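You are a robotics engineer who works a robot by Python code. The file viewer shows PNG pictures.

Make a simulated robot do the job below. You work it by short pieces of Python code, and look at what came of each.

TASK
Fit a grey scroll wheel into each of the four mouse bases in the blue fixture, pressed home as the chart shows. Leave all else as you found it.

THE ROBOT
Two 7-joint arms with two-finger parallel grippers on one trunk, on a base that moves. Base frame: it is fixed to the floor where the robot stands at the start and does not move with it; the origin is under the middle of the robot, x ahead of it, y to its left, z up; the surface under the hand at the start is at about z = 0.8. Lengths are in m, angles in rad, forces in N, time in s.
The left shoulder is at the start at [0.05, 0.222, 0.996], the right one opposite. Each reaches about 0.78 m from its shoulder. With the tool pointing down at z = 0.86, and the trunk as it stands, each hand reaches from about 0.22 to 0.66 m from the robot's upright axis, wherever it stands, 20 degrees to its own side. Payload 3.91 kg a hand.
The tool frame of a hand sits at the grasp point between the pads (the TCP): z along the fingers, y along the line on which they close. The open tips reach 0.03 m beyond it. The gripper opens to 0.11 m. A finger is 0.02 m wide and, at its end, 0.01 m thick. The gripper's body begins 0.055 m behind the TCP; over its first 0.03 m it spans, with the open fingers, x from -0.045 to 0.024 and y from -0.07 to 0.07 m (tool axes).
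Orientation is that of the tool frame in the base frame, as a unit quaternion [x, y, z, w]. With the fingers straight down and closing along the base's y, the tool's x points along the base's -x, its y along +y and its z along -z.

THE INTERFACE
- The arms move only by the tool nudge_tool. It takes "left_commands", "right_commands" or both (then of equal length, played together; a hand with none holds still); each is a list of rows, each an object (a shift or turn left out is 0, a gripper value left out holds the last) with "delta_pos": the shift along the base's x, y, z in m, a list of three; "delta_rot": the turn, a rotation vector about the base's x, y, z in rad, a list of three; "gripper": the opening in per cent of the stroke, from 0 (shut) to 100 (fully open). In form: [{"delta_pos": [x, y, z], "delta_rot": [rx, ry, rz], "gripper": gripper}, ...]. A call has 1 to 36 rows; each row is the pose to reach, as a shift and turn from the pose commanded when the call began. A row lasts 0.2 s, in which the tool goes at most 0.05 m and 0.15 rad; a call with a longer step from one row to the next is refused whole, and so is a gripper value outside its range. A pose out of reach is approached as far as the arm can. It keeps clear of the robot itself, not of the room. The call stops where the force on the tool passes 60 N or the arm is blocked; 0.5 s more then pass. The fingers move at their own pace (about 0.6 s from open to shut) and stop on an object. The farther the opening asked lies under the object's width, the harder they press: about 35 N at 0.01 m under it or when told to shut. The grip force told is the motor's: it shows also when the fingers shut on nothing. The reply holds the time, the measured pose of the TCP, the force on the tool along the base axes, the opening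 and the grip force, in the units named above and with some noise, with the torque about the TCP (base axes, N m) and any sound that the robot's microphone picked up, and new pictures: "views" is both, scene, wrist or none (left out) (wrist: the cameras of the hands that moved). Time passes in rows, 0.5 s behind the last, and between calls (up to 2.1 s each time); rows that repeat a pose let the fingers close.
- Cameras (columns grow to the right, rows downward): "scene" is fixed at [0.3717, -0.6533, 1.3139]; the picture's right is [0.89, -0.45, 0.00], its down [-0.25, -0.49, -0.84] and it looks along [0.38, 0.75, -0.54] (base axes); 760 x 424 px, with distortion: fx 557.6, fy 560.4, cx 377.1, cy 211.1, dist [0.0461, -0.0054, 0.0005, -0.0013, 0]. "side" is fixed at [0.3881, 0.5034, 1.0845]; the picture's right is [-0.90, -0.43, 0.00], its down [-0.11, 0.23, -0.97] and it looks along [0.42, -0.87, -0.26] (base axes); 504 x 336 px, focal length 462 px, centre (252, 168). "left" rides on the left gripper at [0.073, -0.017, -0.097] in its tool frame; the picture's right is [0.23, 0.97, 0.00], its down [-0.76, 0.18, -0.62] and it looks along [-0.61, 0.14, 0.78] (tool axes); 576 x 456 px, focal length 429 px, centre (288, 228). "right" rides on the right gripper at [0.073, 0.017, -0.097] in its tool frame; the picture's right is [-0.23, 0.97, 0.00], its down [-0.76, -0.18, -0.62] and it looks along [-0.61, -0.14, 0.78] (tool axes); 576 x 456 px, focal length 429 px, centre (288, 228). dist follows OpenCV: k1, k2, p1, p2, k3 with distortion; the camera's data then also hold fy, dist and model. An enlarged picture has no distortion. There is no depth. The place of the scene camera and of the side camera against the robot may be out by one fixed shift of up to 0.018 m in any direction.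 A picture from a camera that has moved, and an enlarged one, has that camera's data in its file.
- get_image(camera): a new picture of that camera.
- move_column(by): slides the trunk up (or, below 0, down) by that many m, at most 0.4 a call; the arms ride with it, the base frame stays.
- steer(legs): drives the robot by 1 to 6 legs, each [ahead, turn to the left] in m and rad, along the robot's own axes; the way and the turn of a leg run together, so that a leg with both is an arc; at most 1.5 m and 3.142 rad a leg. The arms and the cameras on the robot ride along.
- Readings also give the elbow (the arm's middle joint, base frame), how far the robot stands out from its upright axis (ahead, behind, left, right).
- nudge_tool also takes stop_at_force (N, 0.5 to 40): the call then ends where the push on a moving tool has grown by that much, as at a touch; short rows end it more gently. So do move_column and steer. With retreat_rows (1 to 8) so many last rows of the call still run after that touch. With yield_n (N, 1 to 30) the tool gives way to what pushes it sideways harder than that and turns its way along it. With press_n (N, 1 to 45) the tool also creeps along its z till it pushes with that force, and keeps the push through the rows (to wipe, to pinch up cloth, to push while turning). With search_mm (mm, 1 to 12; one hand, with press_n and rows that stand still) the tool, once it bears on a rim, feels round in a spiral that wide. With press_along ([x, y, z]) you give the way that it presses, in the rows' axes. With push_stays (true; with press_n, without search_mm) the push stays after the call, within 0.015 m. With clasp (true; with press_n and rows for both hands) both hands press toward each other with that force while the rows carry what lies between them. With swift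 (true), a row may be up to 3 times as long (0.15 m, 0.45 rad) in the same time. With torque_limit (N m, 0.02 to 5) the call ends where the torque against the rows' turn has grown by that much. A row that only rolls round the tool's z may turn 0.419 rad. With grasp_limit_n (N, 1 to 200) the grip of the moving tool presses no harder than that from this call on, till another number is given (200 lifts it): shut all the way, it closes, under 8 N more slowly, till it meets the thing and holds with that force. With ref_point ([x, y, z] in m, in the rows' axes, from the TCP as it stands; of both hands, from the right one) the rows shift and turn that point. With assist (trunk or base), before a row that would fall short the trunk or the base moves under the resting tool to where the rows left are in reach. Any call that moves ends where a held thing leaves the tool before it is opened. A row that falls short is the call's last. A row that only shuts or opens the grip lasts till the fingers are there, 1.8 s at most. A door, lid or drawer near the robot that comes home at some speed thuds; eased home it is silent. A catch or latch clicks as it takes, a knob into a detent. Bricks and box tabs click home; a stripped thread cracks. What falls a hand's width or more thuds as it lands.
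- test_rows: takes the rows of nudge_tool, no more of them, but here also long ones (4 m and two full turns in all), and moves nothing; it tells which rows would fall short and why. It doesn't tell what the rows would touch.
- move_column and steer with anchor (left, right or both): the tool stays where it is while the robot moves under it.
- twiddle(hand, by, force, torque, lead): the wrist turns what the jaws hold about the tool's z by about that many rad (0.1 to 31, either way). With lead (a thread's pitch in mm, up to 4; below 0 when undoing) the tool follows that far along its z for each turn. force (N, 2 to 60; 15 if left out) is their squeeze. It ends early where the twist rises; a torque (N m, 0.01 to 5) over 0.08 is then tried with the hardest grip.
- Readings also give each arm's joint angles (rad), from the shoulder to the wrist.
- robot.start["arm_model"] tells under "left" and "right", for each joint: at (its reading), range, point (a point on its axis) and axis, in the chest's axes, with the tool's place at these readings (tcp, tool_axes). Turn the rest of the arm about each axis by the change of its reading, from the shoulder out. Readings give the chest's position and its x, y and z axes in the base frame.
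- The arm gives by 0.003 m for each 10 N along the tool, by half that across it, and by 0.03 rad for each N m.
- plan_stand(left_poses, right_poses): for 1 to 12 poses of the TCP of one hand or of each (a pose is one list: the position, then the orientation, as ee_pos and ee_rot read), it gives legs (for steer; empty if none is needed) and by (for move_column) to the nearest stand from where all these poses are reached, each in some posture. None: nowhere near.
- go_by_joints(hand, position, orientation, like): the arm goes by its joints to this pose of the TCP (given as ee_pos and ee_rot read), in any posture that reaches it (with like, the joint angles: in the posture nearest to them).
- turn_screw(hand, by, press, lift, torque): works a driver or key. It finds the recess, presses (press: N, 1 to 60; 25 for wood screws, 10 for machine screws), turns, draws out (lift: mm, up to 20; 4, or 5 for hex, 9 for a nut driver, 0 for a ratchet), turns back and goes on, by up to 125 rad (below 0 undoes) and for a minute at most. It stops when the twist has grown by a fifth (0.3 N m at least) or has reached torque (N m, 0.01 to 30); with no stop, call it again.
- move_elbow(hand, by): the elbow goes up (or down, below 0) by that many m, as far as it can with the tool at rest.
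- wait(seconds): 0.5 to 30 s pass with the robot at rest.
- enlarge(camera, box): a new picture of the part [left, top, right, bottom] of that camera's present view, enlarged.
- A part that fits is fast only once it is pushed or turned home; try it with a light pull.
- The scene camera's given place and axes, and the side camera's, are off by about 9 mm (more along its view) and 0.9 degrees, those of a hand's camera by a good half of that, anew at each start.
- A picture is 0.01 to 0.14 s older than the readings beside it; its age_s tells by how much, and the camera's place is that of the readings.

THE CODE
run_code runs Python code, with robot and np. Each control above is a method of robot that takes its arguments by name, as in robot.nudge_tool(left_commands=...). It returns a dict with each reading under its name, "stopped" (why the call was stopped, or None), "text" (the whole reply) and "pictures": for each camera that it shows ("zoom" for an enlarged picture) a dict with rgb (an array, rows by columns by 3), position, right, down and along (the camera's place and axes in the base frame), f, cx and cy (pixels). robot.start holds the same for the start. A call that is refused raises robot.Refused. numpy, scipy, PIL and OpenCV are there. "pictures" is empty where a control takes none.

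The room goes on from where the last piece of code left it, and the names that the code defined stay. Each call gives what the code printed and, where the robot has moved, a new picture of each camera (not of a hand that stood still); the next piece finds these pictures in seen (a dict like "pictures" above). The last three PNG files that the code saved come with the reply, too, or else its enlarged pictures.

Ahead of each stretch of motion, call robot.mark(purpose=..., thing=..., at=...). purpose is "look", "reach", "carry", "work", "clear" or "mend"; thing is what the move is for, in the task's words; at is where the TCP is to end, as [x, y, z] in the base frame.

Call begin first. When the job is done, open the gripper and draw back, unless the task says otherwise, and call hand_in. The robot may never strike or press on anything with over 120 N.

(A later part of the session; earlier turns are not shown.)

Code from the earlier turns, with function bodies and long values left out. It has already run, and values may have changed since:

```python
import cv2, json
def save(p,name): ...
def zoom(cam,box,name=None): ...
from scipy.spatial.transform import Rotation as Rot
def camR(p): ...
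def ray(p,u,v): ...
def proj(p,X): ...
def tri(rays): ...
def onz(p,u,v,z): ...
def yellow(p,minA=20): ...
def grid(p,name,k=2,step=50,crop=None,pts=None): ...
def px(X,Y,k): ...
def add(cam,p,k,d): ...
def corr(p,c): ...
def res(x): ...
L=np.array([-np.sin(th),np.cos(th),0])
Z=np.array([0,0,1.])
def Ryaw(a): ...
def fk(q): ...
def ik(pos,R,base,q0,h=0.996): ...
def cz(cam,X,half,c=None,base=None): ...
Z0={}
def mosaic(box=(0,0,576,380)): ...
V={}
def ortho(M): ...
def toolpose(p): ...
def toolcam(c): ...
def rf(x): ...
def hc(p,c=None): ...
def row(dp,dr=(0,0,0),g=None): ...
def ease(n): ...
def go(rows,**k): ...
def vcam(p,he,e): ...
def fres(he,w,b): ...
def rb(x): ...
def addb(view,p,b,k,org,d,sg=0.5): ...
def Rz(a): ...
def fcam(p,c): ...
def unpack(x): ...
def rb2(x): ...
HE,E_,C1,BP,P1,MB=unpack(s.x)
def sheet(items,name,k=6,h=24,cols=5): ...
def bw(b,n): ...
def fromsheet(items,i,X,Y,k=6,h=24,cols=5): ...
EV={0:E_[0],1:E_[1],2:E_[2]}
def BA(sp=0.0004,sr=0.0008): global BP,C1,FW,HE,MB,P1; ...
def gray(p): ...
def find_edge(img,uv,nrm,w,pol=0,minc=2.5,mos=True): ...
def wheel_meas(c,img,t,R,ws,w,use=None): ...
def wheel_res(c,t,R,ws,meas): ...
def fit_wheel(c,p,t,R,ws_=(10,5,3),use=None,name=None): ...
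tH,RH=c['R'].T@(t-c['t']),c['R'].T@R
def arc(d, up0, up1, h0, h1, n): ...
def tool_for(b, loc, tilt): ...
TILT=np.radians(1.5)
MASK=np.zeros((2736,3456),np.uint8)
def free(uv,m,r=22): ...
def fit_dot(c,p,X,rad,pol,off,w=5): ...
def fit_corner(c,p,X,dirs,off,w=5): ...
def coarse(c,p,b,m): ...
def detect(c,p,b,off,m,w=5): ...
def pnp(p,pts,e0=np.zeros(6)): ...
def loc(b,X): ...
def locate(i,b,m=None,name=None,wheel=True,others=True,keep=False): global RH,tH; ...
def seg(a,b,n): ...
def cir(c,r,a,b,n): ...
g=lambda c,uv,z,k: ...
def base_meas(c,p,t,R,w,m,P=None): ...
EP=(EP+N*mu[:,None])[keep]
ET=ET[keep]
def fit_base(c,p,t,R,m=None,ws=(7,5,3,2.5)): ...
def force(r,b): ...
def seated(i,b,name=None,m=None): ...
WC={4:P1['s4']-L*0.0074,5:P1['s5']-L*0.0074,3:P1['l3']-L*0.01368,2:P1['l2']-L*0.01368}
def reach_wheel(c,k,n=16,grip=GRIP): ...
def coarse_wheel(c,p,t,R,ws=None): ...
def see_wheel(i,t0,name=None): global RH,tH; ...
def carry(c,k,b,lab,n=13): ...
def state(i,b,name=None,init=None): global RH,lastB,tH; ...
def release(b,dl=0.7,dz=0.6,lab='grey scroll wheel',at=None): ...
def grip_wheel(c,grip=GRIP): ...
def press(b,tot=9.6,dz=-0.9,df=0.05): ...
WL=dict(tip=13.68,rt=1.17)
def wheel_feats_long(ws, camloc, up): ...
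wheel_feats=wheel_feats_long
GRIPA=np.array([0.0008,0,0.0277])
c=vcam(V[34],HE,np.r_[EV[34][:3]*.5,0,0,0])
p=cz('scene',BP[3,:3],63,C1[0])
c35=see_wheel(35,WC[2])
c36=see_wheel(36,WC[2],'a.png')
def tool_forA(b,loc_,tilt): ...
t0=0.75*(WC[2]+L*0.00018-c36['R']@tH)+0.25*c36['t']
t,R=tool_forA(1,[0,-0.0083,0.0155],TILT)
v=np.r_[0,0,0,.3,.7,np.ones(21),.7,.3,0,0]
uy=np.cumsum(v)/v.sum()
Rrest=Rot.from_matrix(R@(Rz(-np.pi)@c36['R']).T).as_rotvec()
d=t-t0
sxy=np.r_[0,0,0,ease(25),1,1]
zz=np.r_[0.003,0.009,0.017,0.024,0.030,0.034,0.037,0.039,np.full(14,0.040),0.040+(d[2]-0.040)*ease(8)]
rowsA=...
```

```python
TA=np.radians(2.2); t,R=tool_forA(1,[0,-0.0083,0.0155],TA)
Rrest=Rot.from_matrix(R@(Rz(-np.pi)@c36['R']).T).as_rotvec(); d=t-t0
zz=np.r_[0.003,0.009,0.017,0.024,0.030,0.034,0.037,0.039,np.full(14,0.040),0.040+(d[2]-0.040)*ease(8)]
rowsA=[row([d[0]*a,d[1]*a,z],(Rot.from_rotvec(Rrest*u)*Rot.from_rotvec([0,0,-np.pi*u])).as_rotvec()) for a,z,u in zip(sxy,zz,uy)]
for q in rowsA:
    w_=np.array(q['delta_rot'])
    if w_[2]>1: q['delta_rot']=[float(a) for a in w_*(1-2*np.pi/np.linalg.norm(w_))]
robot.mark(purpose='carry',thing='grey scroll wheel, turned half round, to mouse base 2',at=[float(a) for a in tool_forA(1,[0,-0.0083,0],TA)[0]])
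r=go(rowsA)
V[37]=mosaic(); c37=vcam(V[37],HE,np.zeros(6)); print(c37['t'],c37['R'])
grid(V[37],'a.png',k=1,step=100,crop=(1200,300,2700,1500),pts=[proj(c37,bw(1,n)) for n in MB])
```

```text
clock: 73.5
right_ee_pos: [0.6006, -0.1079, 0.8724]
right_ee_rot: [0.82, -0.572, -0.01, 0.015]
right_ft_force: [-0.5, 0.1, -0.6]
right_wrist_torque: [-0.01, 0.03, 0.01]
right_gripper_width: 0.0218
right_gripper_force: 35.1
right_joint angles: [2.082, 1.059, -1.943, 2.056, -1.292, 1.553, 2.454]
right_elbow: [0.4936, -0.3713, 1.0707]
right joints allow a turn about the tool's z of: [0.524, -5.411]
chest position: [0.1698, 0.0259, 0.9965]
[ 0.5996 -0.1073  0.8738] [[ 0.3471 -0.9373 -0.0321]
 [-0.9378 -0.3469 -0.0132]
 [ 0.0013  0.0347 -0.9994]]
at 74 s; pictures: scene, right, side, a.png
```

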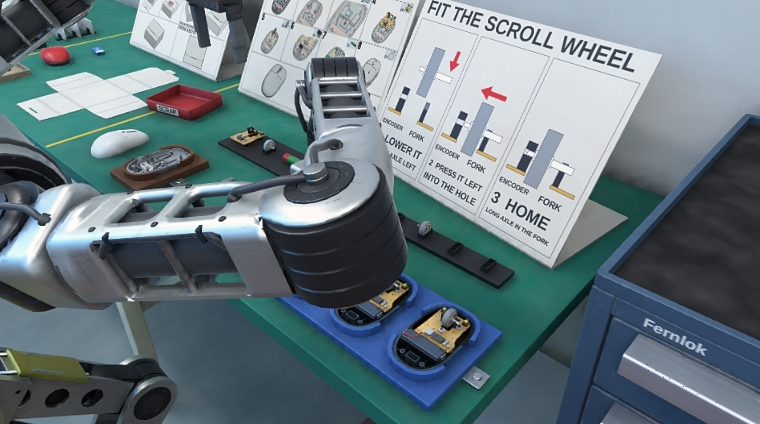

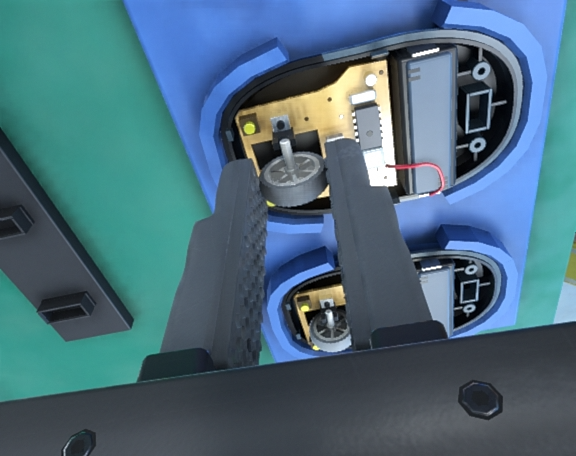

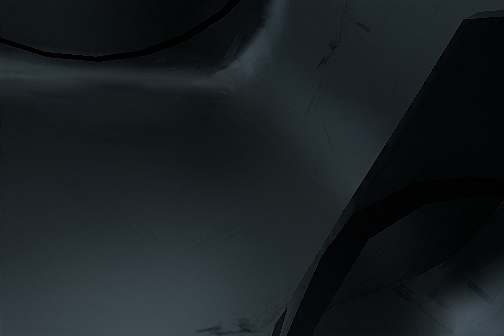

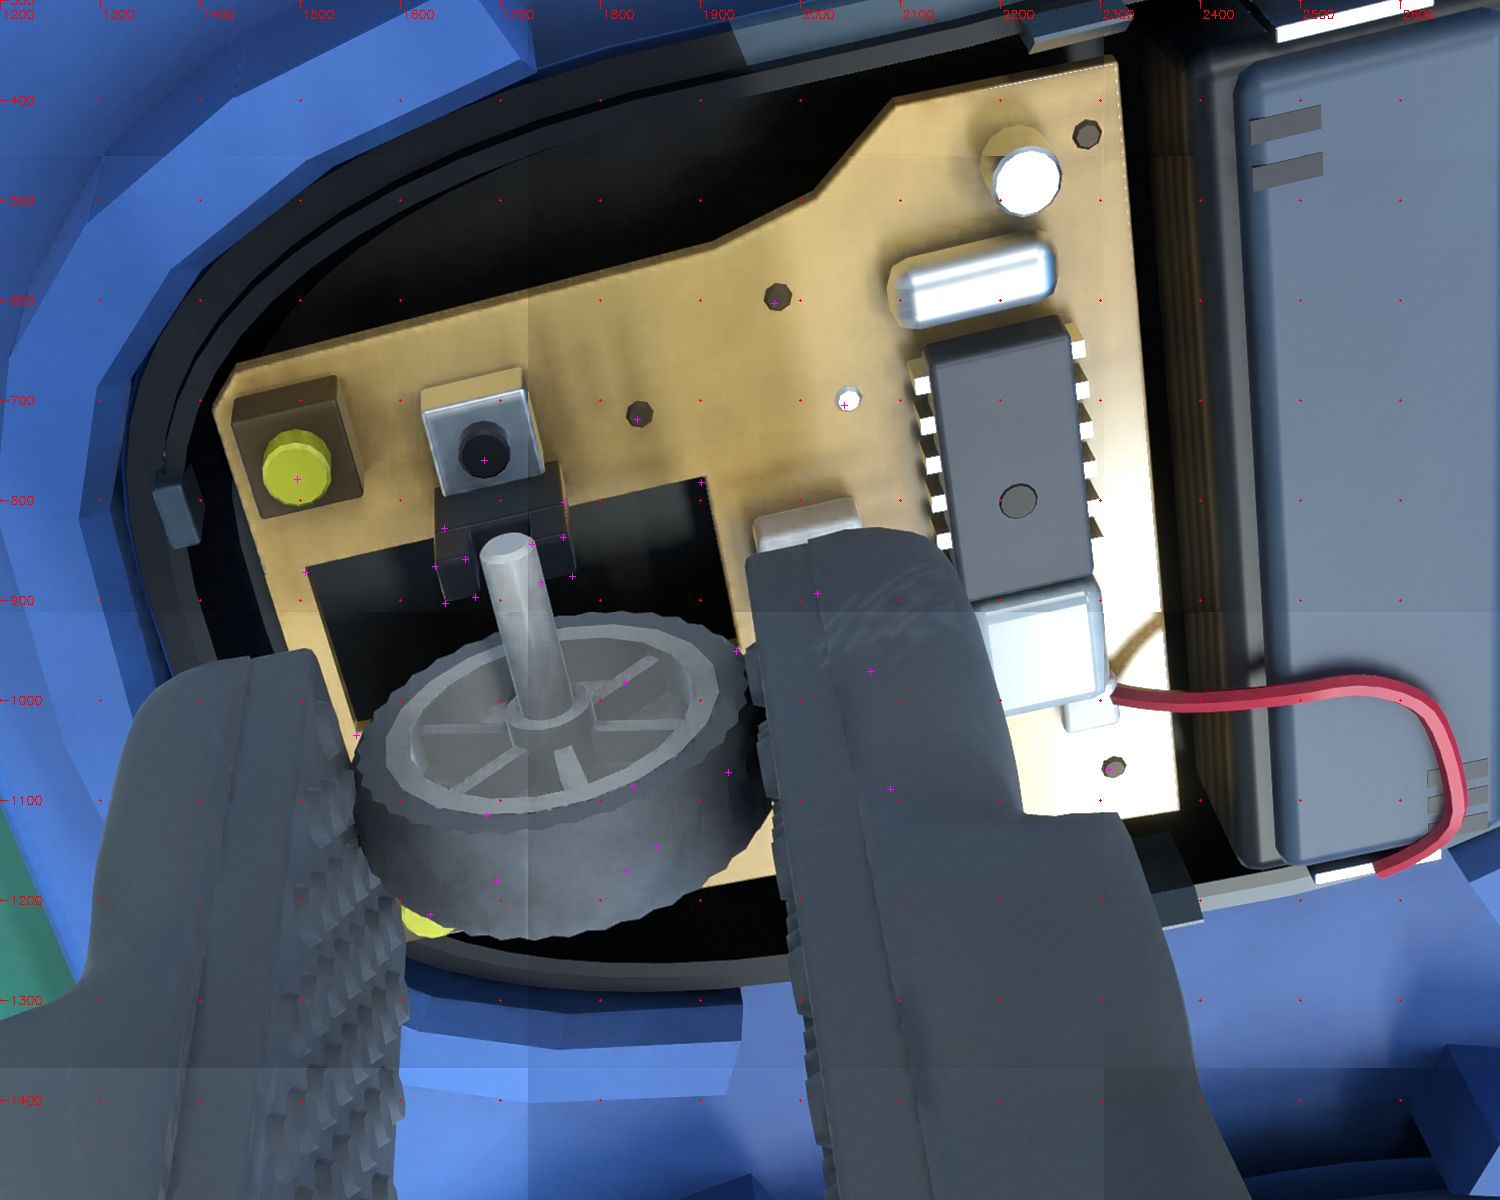

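```python
MASKA=MASK.copy(); cv2.fillPoly(MASKA,[np.array([(1545,1080),(1590,980),(1690,920),(1672,835),(1738,825),(1755,908),(1860,905),(1945,945),(1985,1130),(1860,1215),(1740,1246),(1640,1232),(1570,1170)])],1)
Rb=Rz(BP[1,3]); f_,l_=Rb[:,0],Rb[:,1]
def locateA(i,off=None):
    p=V[i]; c=vcam(p,HE,np.zeros(6)); e=np.zeros(6)
    if off is None:
        g=p['rgb'][...,0].astype(np.float32); g=np.log(cv2.GaussianBlur(g,(0,0),14)+20)-np.log(cv2.GaussianBlur(g,(0,0),5)+20); T=[]
        for n in('dA','dB','dG'):
            u,v=np.round(proj(c,bw(1,n))).astype(int); T.append(g[v-50:v+51,u-50:u+51])
        T=np.min(T,0); j,k=np.unravel_index(T.argmax(),T.shape); off=np.array([k-50.,j-50.])
    for w in(7,4):
        D={n:(fit_dot(c,p,bw(1,n),0.00082,1,off,w),0.25) for n in('dA','dB','dF','dG') if n in MB and free(proj(c,bw(1,n))+off,MASKA,16)}
        for n,dirs in dict(sFR=[(-f_,0.005),(l_,0.003)],sRR=[(f_,0.005),(l_,0.003)]).items():
            if free(proj(c,bw(1,n))+off,MASKA,30): D[n]=(fit_corner(c,p,bw(1,n),dirs,off,w),0.6)
        D={n:v for n,v in D.items() if v[0] is not None}
        e,rs=pnp(p,[(bw(1,n),*v) for n,v in D.items()],e); c=vcam(p,HE,e); off=np.zeros(2)
    EV[i]=e; print(list(D),np.round(rs,1).tolist(),'corr',np.round(e*1e3,2)); return c
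c37=locateA(37,np.array([3.,-5.]))
X=onz(c37,2287,434,BP[1,2]-0.0074); X=onz(c37,*fit_dot(c37,V[37],X,0.00082,1,[0,0]),BP[1,2]-0.0074); print('dG',loc(1,X)*1e3)
c=vcam(Z0['right','B',1],HE,EV[0]);
t,R=fit_wheel(c37,V[37],c37['t']+c37['R']@tH,c37['R']@RH); print(loc(1,t)*1e3,Rb.T@R[:,1],c37['R'].T@(t-c37['t'])*1e3)
it=[(V[37],proj(c37,bw(1,n)),n) for n in('yR','mb','sFR','sRR','kFo','kFi','gFi','kRo','kRi','wR')]+[(V[37],proj(c37,bw(0,n)),'0'+n) for n in('yR','yL','dA','sFR','kFo')]; sheet(it,'b.png',k=4,h=38)
for uv,z in [((1500,347+300),-8.9),((1850,257+300),-8.9),((2150,386),-8.9),((2280,361),-8.9),((2335,600),-7.5),((1470,885),-7.5),((1510,807),-4.1),((1555,757),-4.1),((1446,772),-4.1)]: print(uv,loc(1,onz(c37,*uv,BP[1,2]+z*1e-3))*1e3)
```

```text
['dA', 'dB', 'dF', 'sFR', 'sRR'] [[0.0, -0.2], [-0.0, -0.0], [-0.0, -0.0], [0.2, 1.1], [0.2, 1.6]] corr [-0.07  0.77 -0.95  0.11 -0.28  0.5 ]
dG [-36.009  -27.0963  -7.4   ]
wheel fit 51.5 176
[-1.4449 -8.6673 15.316 ] [ 0.001  -1.      0.0039] [ 1.0342 -0.0116 27.4498]
(1500, 647) [  9.1908 -25.051   -8.9   ]
(1850, 557) [-11.4307 -25.4544  -8.9   ]
(2150, 386) [-29.2021 -30.9009  -8.9   ]
(2280, 361) [-36.2787 -30.5633  -8.9   ]
(2335, 600) [-37.8882 -16.9837  -7.5   ]
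(1470, 885) [ 14.8669 -11.6055  -7.5   ]
(1510, 807) [ 10.5981 -17.5064  -4.1   ]
(1555, 757) [  7.2639 -19.8734  -4.1   ]
(1446, 772) [ 13.5539 -20.4795  -4.1   ]
at 74 s; pictures: b.png
```

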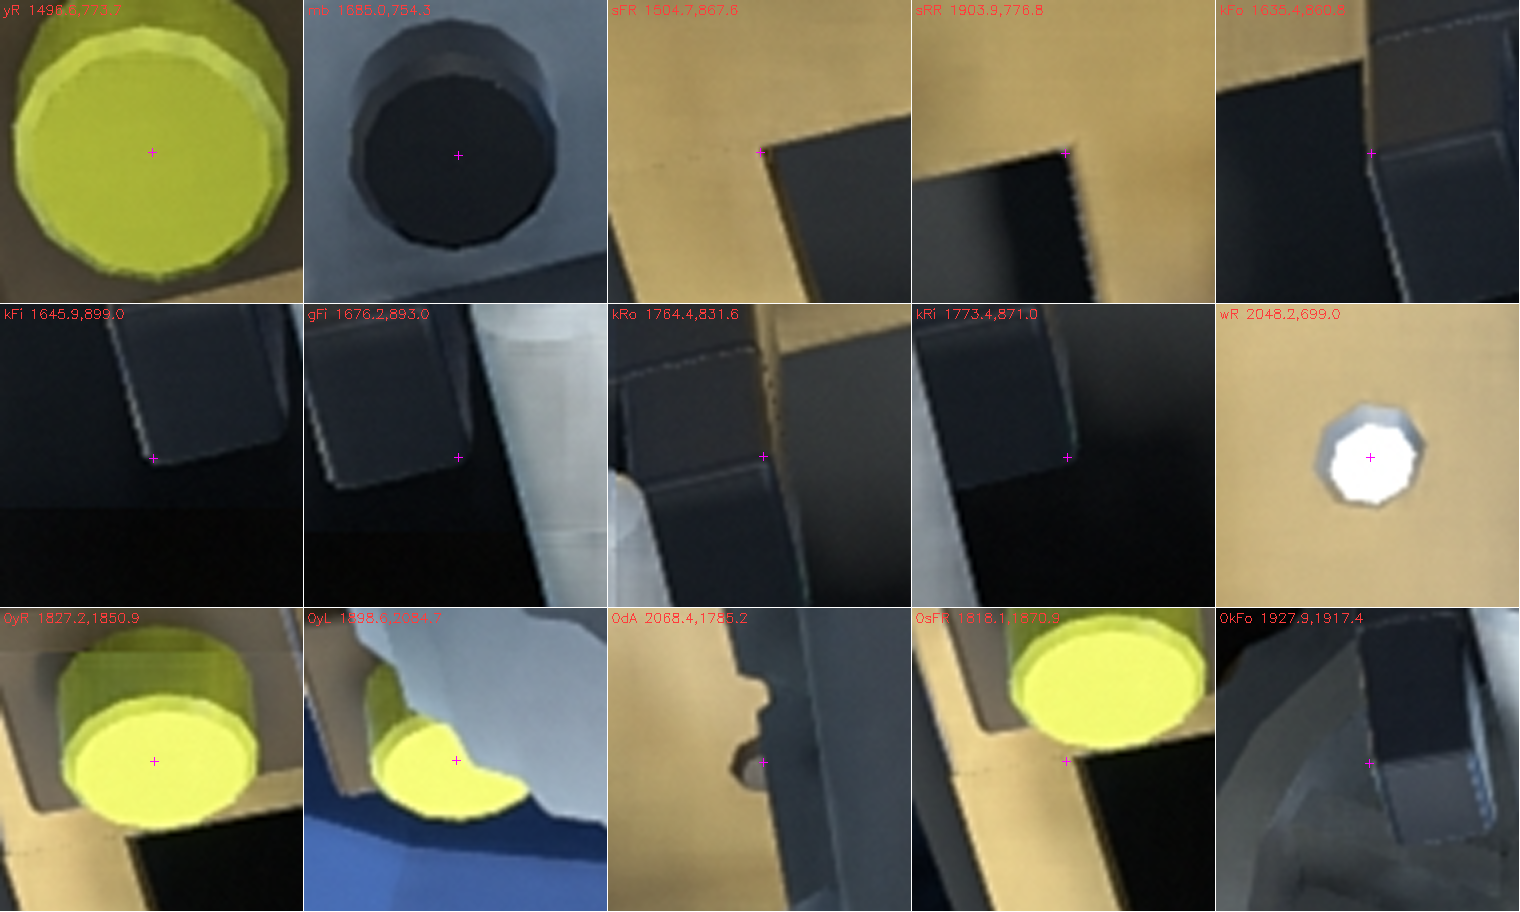

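```python
MB['dG']=np.array([-36.02,-27.08,-7.41])*1e-3; MB['sFR']=np.array([12.52,-12.29,-7.5])*1e-3; MB['sRR']=np.array([-11.99,-12.30,-7.5])*1e-3
c37=locateA(37)
d=Rb@np.array([1.0,0.1,-8.3])*1e-3
r=go([row([d[0]*min(1,2*e),d[1]*min(1,2*e),d[2]*e]) for e in ease(5)],stop_at_force=4)
V[38]=mosaic(); c38=locateA(38)
t,R=fit_wheel(c38,V[38],c38['t']+c38['R']@tH,c38['R']@RH,name='a.png'); print(loc(1,t)*1e3,Rb.T@R[:,1],c38['R'].T@(t-c38['t'])*1e3)
```

```text
['dA', 'dB', 'dF', 'dG', 'sFR', 'sRR'] [[-0.0, -0.1], [-0.1, 0.0], [0.0, -0.1], [0.1, 0.1], [-0.1, 0.2], [0.1, 0.3]] corr [-0.05  0.78 -0.96 -0.18 -0.07  0.18]
clock: 74.8
right_ee_pos: [0.6007, -0.1063, 0.8631]
right_ee_rot: [0.821, -0.57, -0.01, 0.015]
right_ft_force: [0.7, 0.2, 0.5]
right_wrist_torque: [0.0, 0.0, -0.02]
right_gripper_width: 0.0218
right_gripper_force: 35.3
right_joint angles: [2.061, 1.056, -1.95, 2.056, -1.311, 1.534, 2.456]
right_elbow: [0.4952, -0.372, 1.0662]
right joints allow a turn about the tool's z of: [0.524, -5.411]
chest position: [0.1698, 0.0259, 0.9965]
['dA', 'dB', 'dG'] [[0.0, -0.1], [-0.0, 0.0], [0.0, 0.0]] corr [-0.41  1.99 -0.94 -0.02  0.08 -0.2 ]
wheel fit 53.6 178
[ 0.2181 -8.0234  6.6355] [ 0.0023 -1.      0.0051] [ 1.0161 -0.0152 27.4867]
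at 75 s; pictures: scene, right, side, a.png
```

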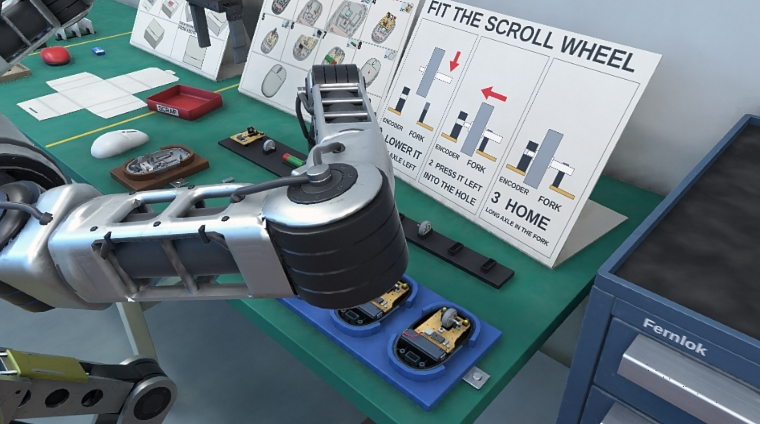

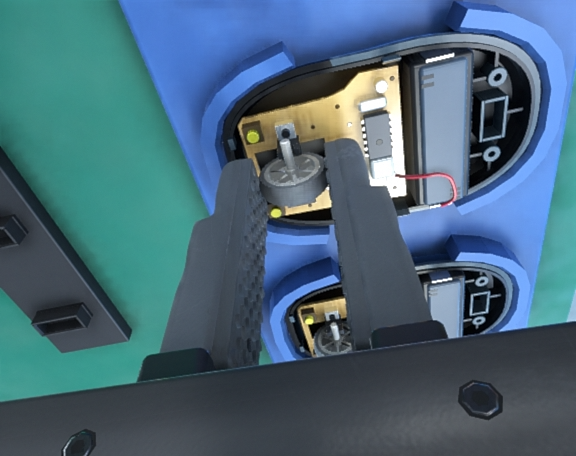

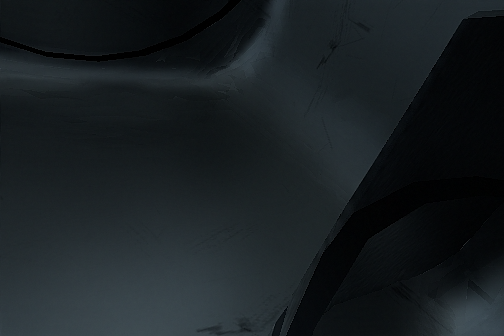

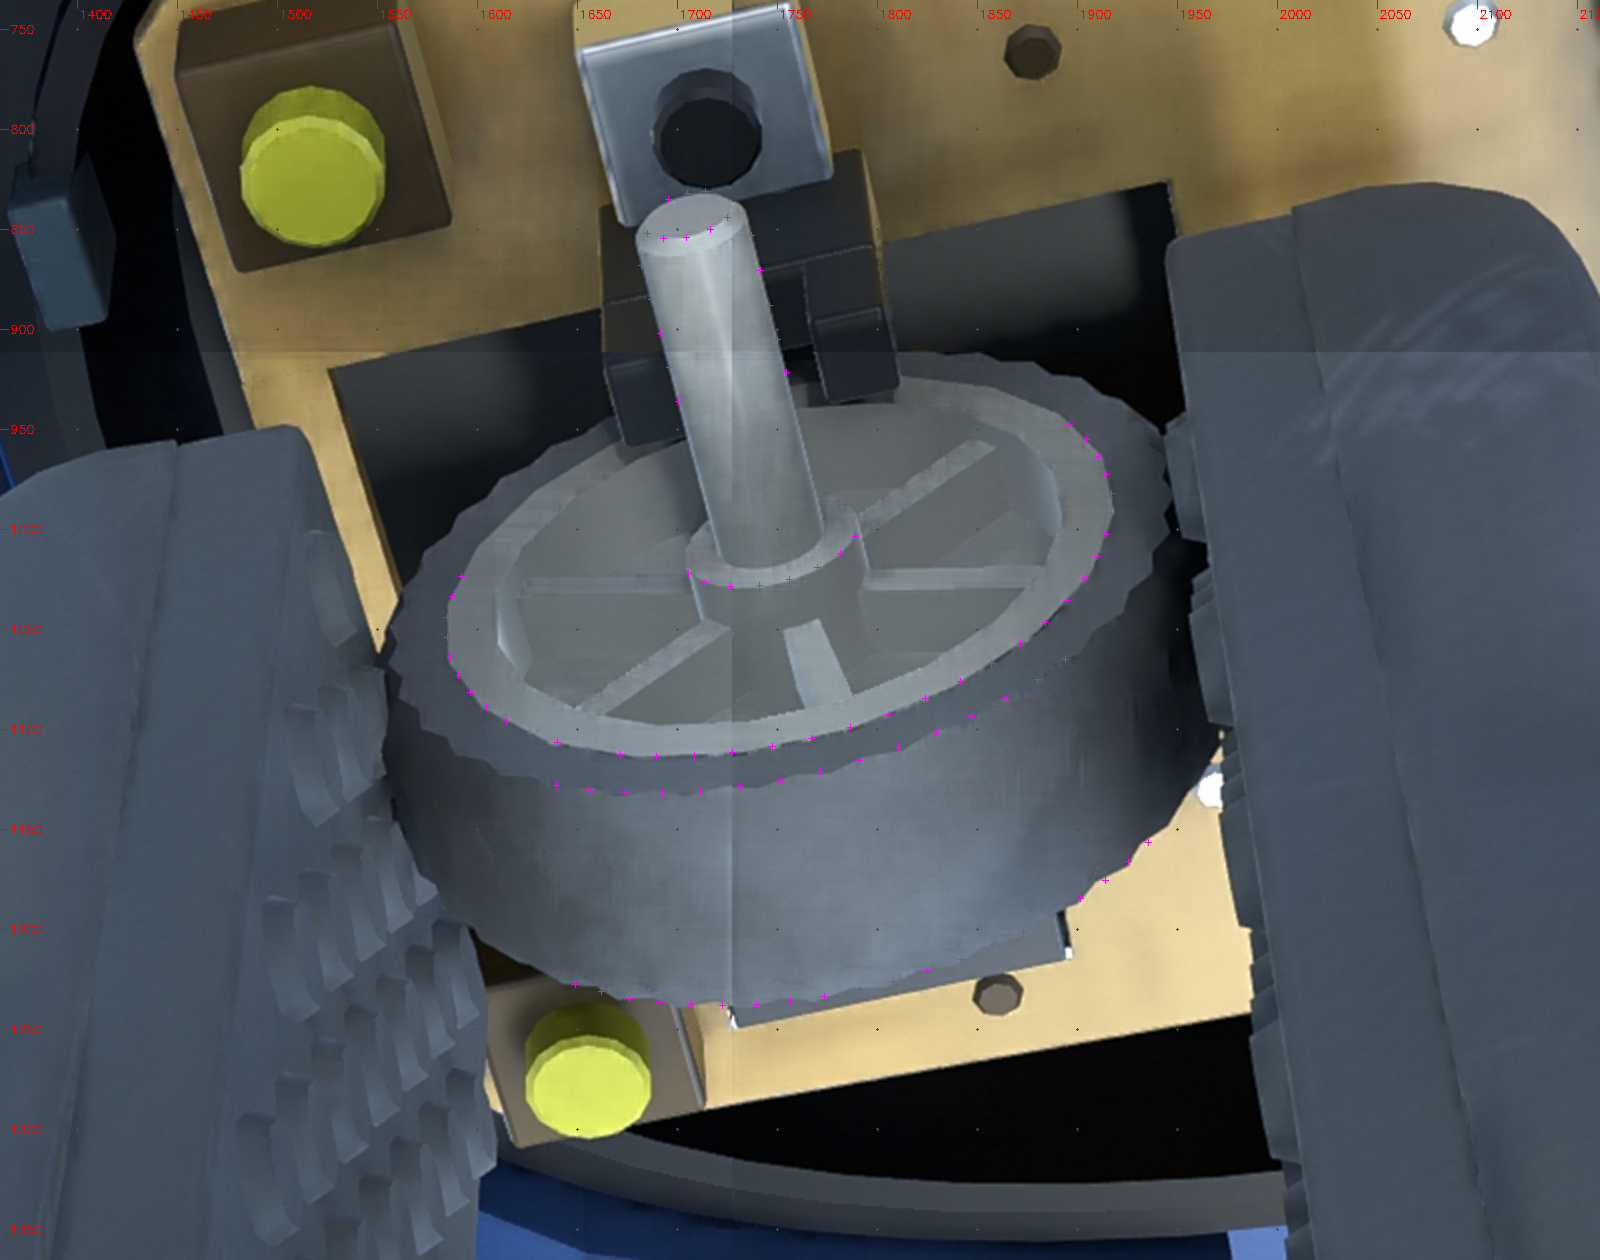

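```python
def locateA(i):
    p=V[i]; c=vcam(p,HE,np.zeros(6)); e=np.zeros(6)
    g=p['rgb'][...,0].astype(np.float32); g=np.log(cv2.GaussianBlur(g,(0,0),14)+20)-np.log(cv2.GaussianBlur(g,(0,0),5)+20); T=[]
    for n in('dA','dB','dG'):
        u,v=np.round(proj(c,bw(1,n))).astype(int); T.append(g[v-60:v+61,u-60:u+61])
    T=np.min(T,0); j,k=np.unravel_index(T.argmax(),T.shape); off=np.array([k-60.,j-60.])
    for w in(7,4):
        D={n:(fit_dot(c,p,bw(1,n),0.00082,1,off,w),0.25) for n in('dA','dB','dE','dF','dG') if free(proj(c,bw(1,n))+off,MASKA,8)}
        if free(proj(c,bw(1,'sFR'))+off,MASKA,8): D['sFR']=(fit_corner(c,p,bw(1,'sFR'),[(-f_,0.004),(l_,0.003)],off,w),0.5)
        D={n:v for n,v in D.items() if v[0] is not None}
        e,rs=pnp(p,[(bw(1,n),*v) for n,v in D.items()],e); c=vcam(p,HE,e); off=np.zeros(2)
    EV[i]=e; print(list(D),np.round(rs,1).tolist(),'corr',np.round(e*1e3,2)); return c
c37=locateA(37);c38=locateA(38); print(loc(1,c38['t']+c38['R']@tH)*1e3)
EP_B,ET_B=EP,ET; ED=[]
for n in('dA','dB','dE','dF','dG'): cir(MB[n]*1e3,0.82,0,360,20)
for n in('yR','yL'): cir(MB[n]*1e3-[0,0,.2],2.0,0,180,20)
cir(MB['mb']*1e3-[0,0,.2],1.5,0,180,14)
seg((9.19,-25.05,-8.9),(-11.43,-25.45,-8.9),16);seg((-29.2,-30.9,-8.9),(-36.3,-30.56,-8.9),8);seg((-37.9,-28,-7.5),(-37.9,2,-7.5),16)
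seg((8.2,-17.55,-4.1),(12.8,-17.55,-4.1),10);seg((13.5,-22.8,-4.1),(13.5,-18.2,-4.1),10)
seg((11.8,-12.29,-7.5),(5.5,-12.29,-7.5),10);seg((-5,-12.3,-7.5),(-11,-12.3,-7.5),10)
seg((-9,16.65,-7.5),(6,16.0,-7.5),14);seg((-4.3,4.6,4.6),(4.3,4.6,4.6),16)
seg((3.78,-15.45,-5),(3.78,-15.45,1),8);seg((2.2,-12.95,2),(3.5,-12.95,2),5);seg((-2.2,-12.95,2),(-3.5,-12.95,2),5)
EP=np.array([e[0] for e in ED])*1e-3;ET=np.array([e[1] for e in ED]); EP0,ET0=EP.copy(),ET.copy()
def calibA(views):
    global EP,ET
    EP,ET=EP0.copy(),ET0.copy(); O=[]; N=np.cross(ET,Z);N[np.linalg.norm(N,axis=1)<.1]=[1,0,0]
    for i,c in views:
        uv,n,e,ok=base_meas(c,V[i],BP[1,:3],Rb,3.5,MASKA)
        k=((proj(c,BP[1,:3]+(EP+N*1e-5)@Rb.T)-uv)*n).sum(1)/1e-5; o=((e-uv)*n).sum(1)/k;o[~ok]=np.nan;O.append(o)
    O=np.array(O);cnt=(~np.isnan(O)).sum(0);O[:,cnt==0]=0;mu=np.nanmean(O,0);keep=(cnt>=2)&(np.nanstd(O,0)<2.5e-5);print(len(keep),keep.sum())
    EP=(EP+N*mu[:,None])[keep];ET=ET[keep]
d=Rb@np.array([-0.15,-0.25,-6.6])*1e-3
rows=[row([d[0]*a,d[1]*a,d[2]*e]) for a,e in zip([.7,1,1,1,1,1],[.08,.25,.5,.75,.93,1])]
r=go(rows,stop_at_force=3); force(r,1)
V[39]=mosaic(); c39=locateA(39); calibA([(37,c37),(38,c38),(39,c39)])
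def stateA(i,name=None):
    global tH,RH
    p=V[i]; c=locateA(i); tb,Rb_=fit_base(c,p,BP[1,:3],Rb,m=MASKA); R0_=Rb_@Rz(np.pi)
    t=coarse_wheel(c,p,tb+Rb_@[0,-0.0062,0],R0_)
    t,R=fit_wheel(c,p,t,R0_,ws_=(8,6,4,3),name=name); tH,RH=c['R'].T@(t-c['t']),c['R'].T@R
    print('base shift',np.round(loc(1,tb)*1e3,2),'rot deg',np.round(np.degrees(Rot.from_matrix(Rb.T@Rb_).as_rotvec()),2))
    w=Rb_.T@(t-R[:,1]*0.00018-tb); print('WHEEL in base',np.round(w*1e3,2),'axle',-Rb_.T@R[:,1],'in tool',np.round(tH*1e3,2),RH[:,1]); return c,w
c39,w=stateA(39,'a.png')
```

```text
['dA', 'dB', 'dF', 'dG', 'sFR'] [[0.0, -0.1], [-0.1, 0.0], [0.1, -0.1], [0.1, 0.1], [-0.1, 0.2]] corr [-0.05  0.78 -0.95 -0.2  -0.04  0.22]
['dA', 'dB', 'dE', 'dF', 'dG', 'sFR'] [[0.2, 0.0], [0.0, 0.0], [-0.1, -0.1], [-0.2, 0.1], [0.0, -0.2], [-0.0, 0.6]] corr [-0.41  1.98 -0.94 -0.03 -0.31 -0.9 ]
[ 0.2232 -8.0454  6.683 ]
clock: 76.6
right_ee_pos: [0.6008, -0.1063, 0.8594]
right_ee_rot: [0.821, -0.57, -0.01, 0.015]
right_ft_force: [-0.4, 0.1, -0.5]
right_wrist_torque: [0.01, 0.0, 0.04]
right_gripper_width: 0.0218
right_gripper_force: 34.7
right_joint angles: [2.051, 1.058, -1.953, 2.058, -1.321, 1.525, 2.456]
right_elbow: [0.4961, -0.3664, 1.0649]
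right joints allow a turn about the tool's z of: [0.524, -5.411]
chest position: [0.1698, 0.0259, 0.9965]
stopped in row 6 (right hand): the force on the tool changed by as much as was asked; the commanded pose now lies on the row's line, as far along as the tool got
force f,l,z [-0.34  0.23 -0.5 ]
['dA', 'dB', 'dE', 'dF', 'dG'] [[0.1, 0.4], [-0.1, 0.1], [-0.1, -1.3], [0.2, 0.2], [-0.1, -0.2]] corr [-0.87  1.45 -0.53 -0.4   0.37  1.04]
282 226
['dA', 'dB', 'dE', 'dF', 'dG'] [[0.1, 0.4], [-0.1, 0.1], [-0.1, -1.3], [0.2, 0.2], [-0.1, -0.2]] corr [-0.87  1.45 -0.53 -0.4   0.37  1.04]
base fit n 211 median px 0.06 out 0
wheel fit 51.7 178
base shift [ 0.    0.01 -0.04] rot deg [ 0.    0.   -0.02]
WHEEL in base [ 0.49 -8.05  1.86] axle [-0.0007  1.     -0.0055] in tool [ 1.   -0.02 27.51] [ 1.      0.0023 -0.0031]
at 77 s; pictures: scene, right, side, a.png
```

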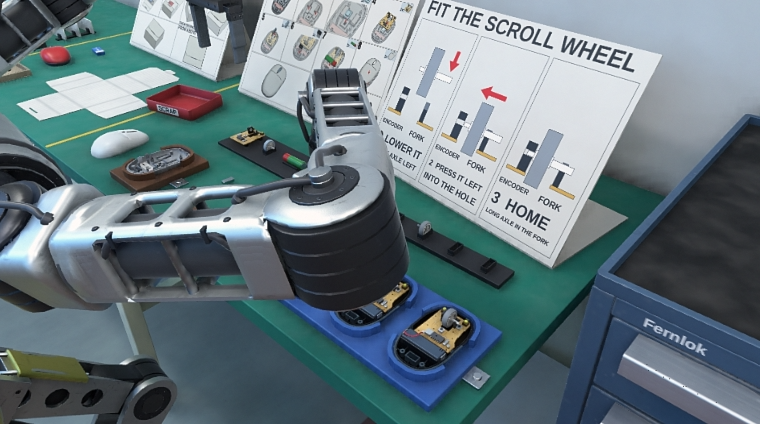

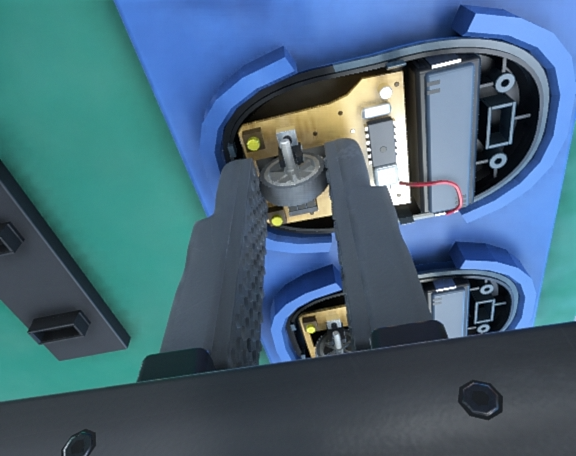

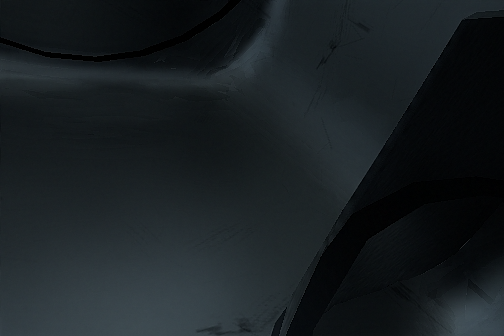

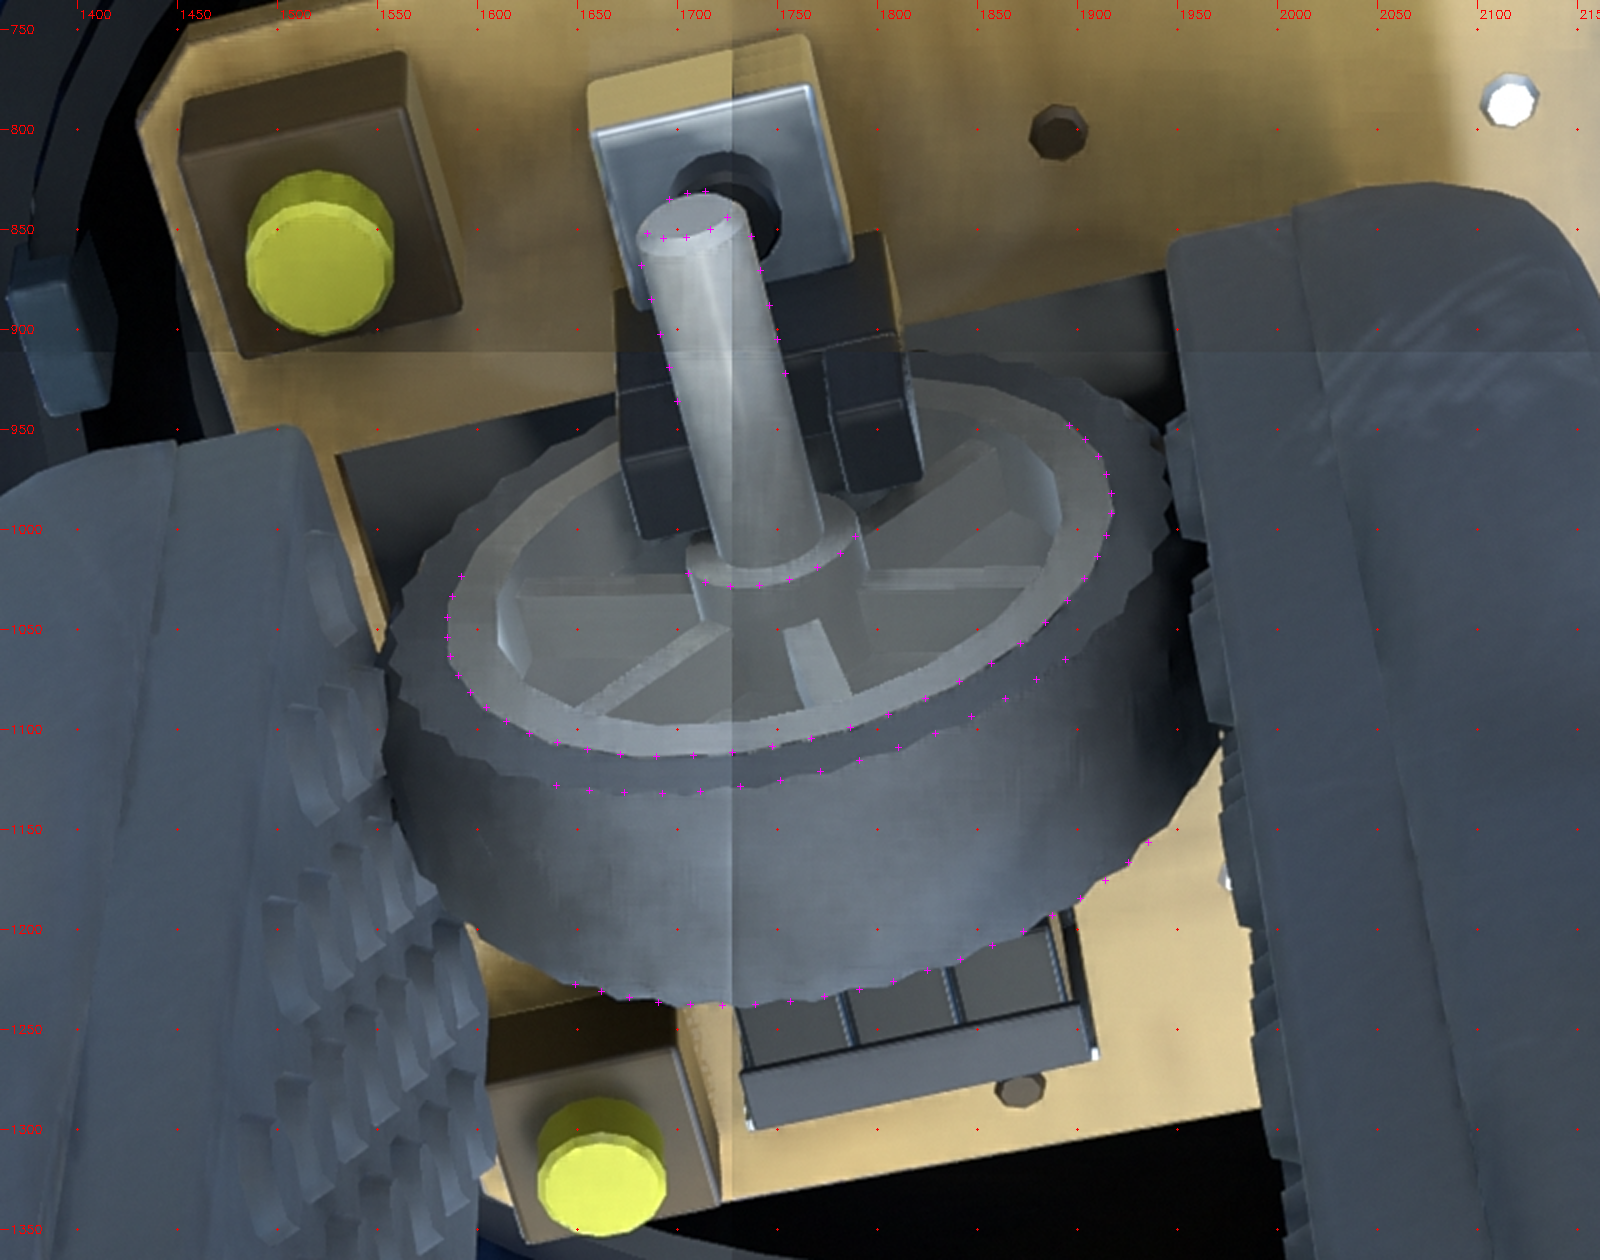

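```python
rows=[row(Rb@np.array([f,0,z])*1e-3) for f,z in ((-0.2,-0.6),(-0.3,-1.4),(-0.3,-1.9))]
r=go(rows,stop_at_force=7); force(r,1)
V[40]=mosaic(); c40,w=stateA(40,'a.png')
```

```text
clock: 77.3
right_ee_pos: [0.6008, -0.1063, 0.8595]
right_ee_rot: [0.821, -0.571, -0.01, 0.015]
right_ft_force: [-0.7, -0.6, 1.6]
right_wrist_torque: [-0.03, -0.05, -0.02]
right_gripper_width: 0.0218
right_gripper_force: 35.0
right_joint angles: [2.051, 1.058, -1.953, 2.058, -1.321, 1.525, 2.456]
right_elbow: [0.4965, -0.3716, 1.0667]
right joints allow a turn about the tool's z of: [0.524, -5.411]
chest position: [0.1697, 0.0259, 0.9965]
force f,l,z [-0.86 -0.32  1.6 ]
['dA', 'dB', 'dE', 'dF', 'dG'] [[0.1, 0.4], [-0.1, 0.1], [-0.1, -1.3], [0.2, 0.2], [-0.0, -0.2]] corr [-0.86  1.38 -0.5  -0.42  0.36  1.09]
base fit n 213 median px 0.07 out 1
wheel fit 52.9 178
base shift [ 0.    0.01 -0.05] rot deg [ 0.02  0.01 -0.02]
WHEEL in base [ 0.5  -8.05  2.07] axle [-0.0005  1.     -0.0063] in tool [ 1.   -0.02 27.51] [ 1.      0.0024 -0.0032]
at 77 s; pictures: scene, side, a.png
```

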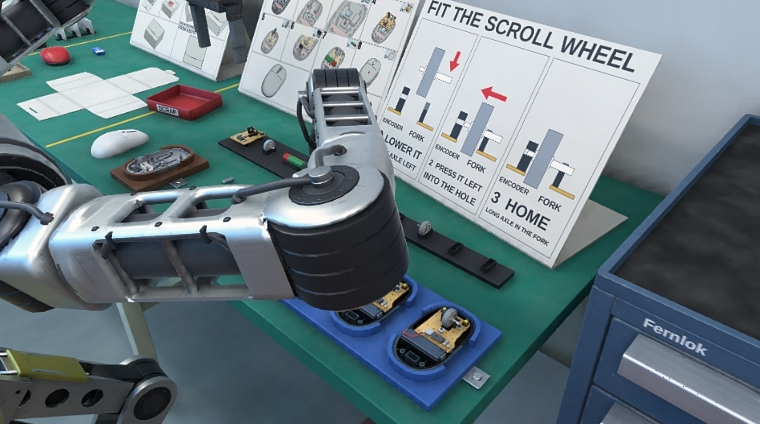

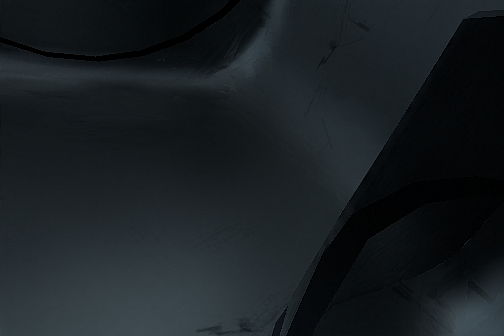

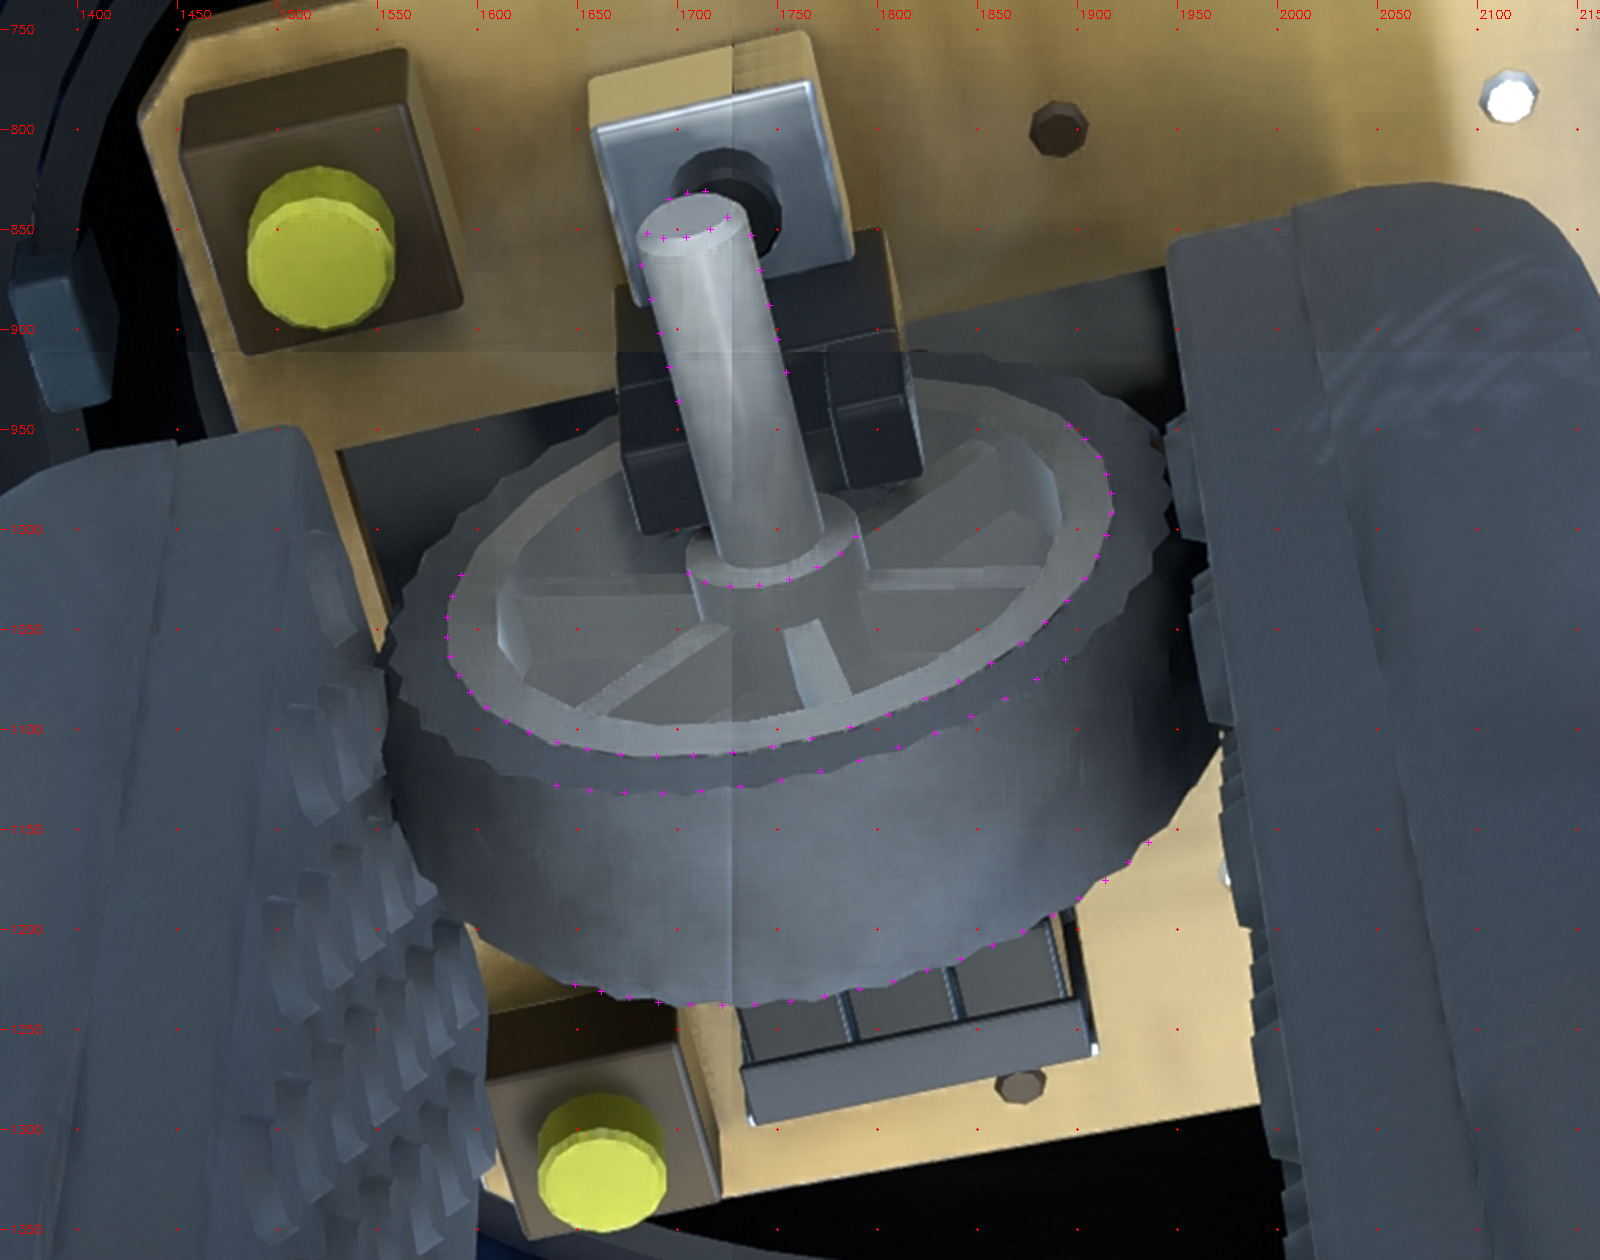

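```python
rows=[row(Rb@np.array([f,0,z])*1e-3) for f,z in ((-0.35,0),(-0.6,-0.1),(-0.6,-0.25))]
r=go(rows,stop_at_force=7); force(r,1)
V[41]=mosaic(); c41,w=stateA(41,'a.png')
```

```text
clock: 78.1
right_ee_pos: [0.6007, -0.1067, 0.8563]
right_ee_rot: [0.821, -0.571, -0.011, 0.014]
right_ft_force: [0.8, 0.2, 0.3]
right_wrist_torque: [-0.01, -0.03, -0.02]
right_gripper_width: 0.0218
right_gripper_force: 35.0
right_joint angles: [2.047, 1.061, -1.955, 2.065, -1.326, 1.52, 2.459]
right_elbow: [0.4982, -0.3714, 1.0601]
right joints allow a turn about the tool's z of: [0.524, -5.411]
chest position: [0.1698, 0.0259, 0.9965]
force f,l,z [ 0.82 -0.09  0.3 ]
['dA', 'dB', 'dE', 'dG'] [[-0.1, 0.6], [-0.2, 0.2], [0.0, -0.5], [0.2, -0.3]] corr [ 0.04  0.14 -0.8  -1.29 -0.23  1.16]
base fit n 187 median px 0.07 out 3
wheel fit 54.0 182
base shift [-0.    0.04 -0.14] rot deg [ 0.   -0.05 -0.05]
WHEEL in base [-0.51 -7.94  0.13] axle [-0.0021  1.     -0.0054] in tool [ 1.02 -0.02 27.48] [ 1.      0.002  -0.0033]
at 78 s; pictures: scene, side, a.png
```

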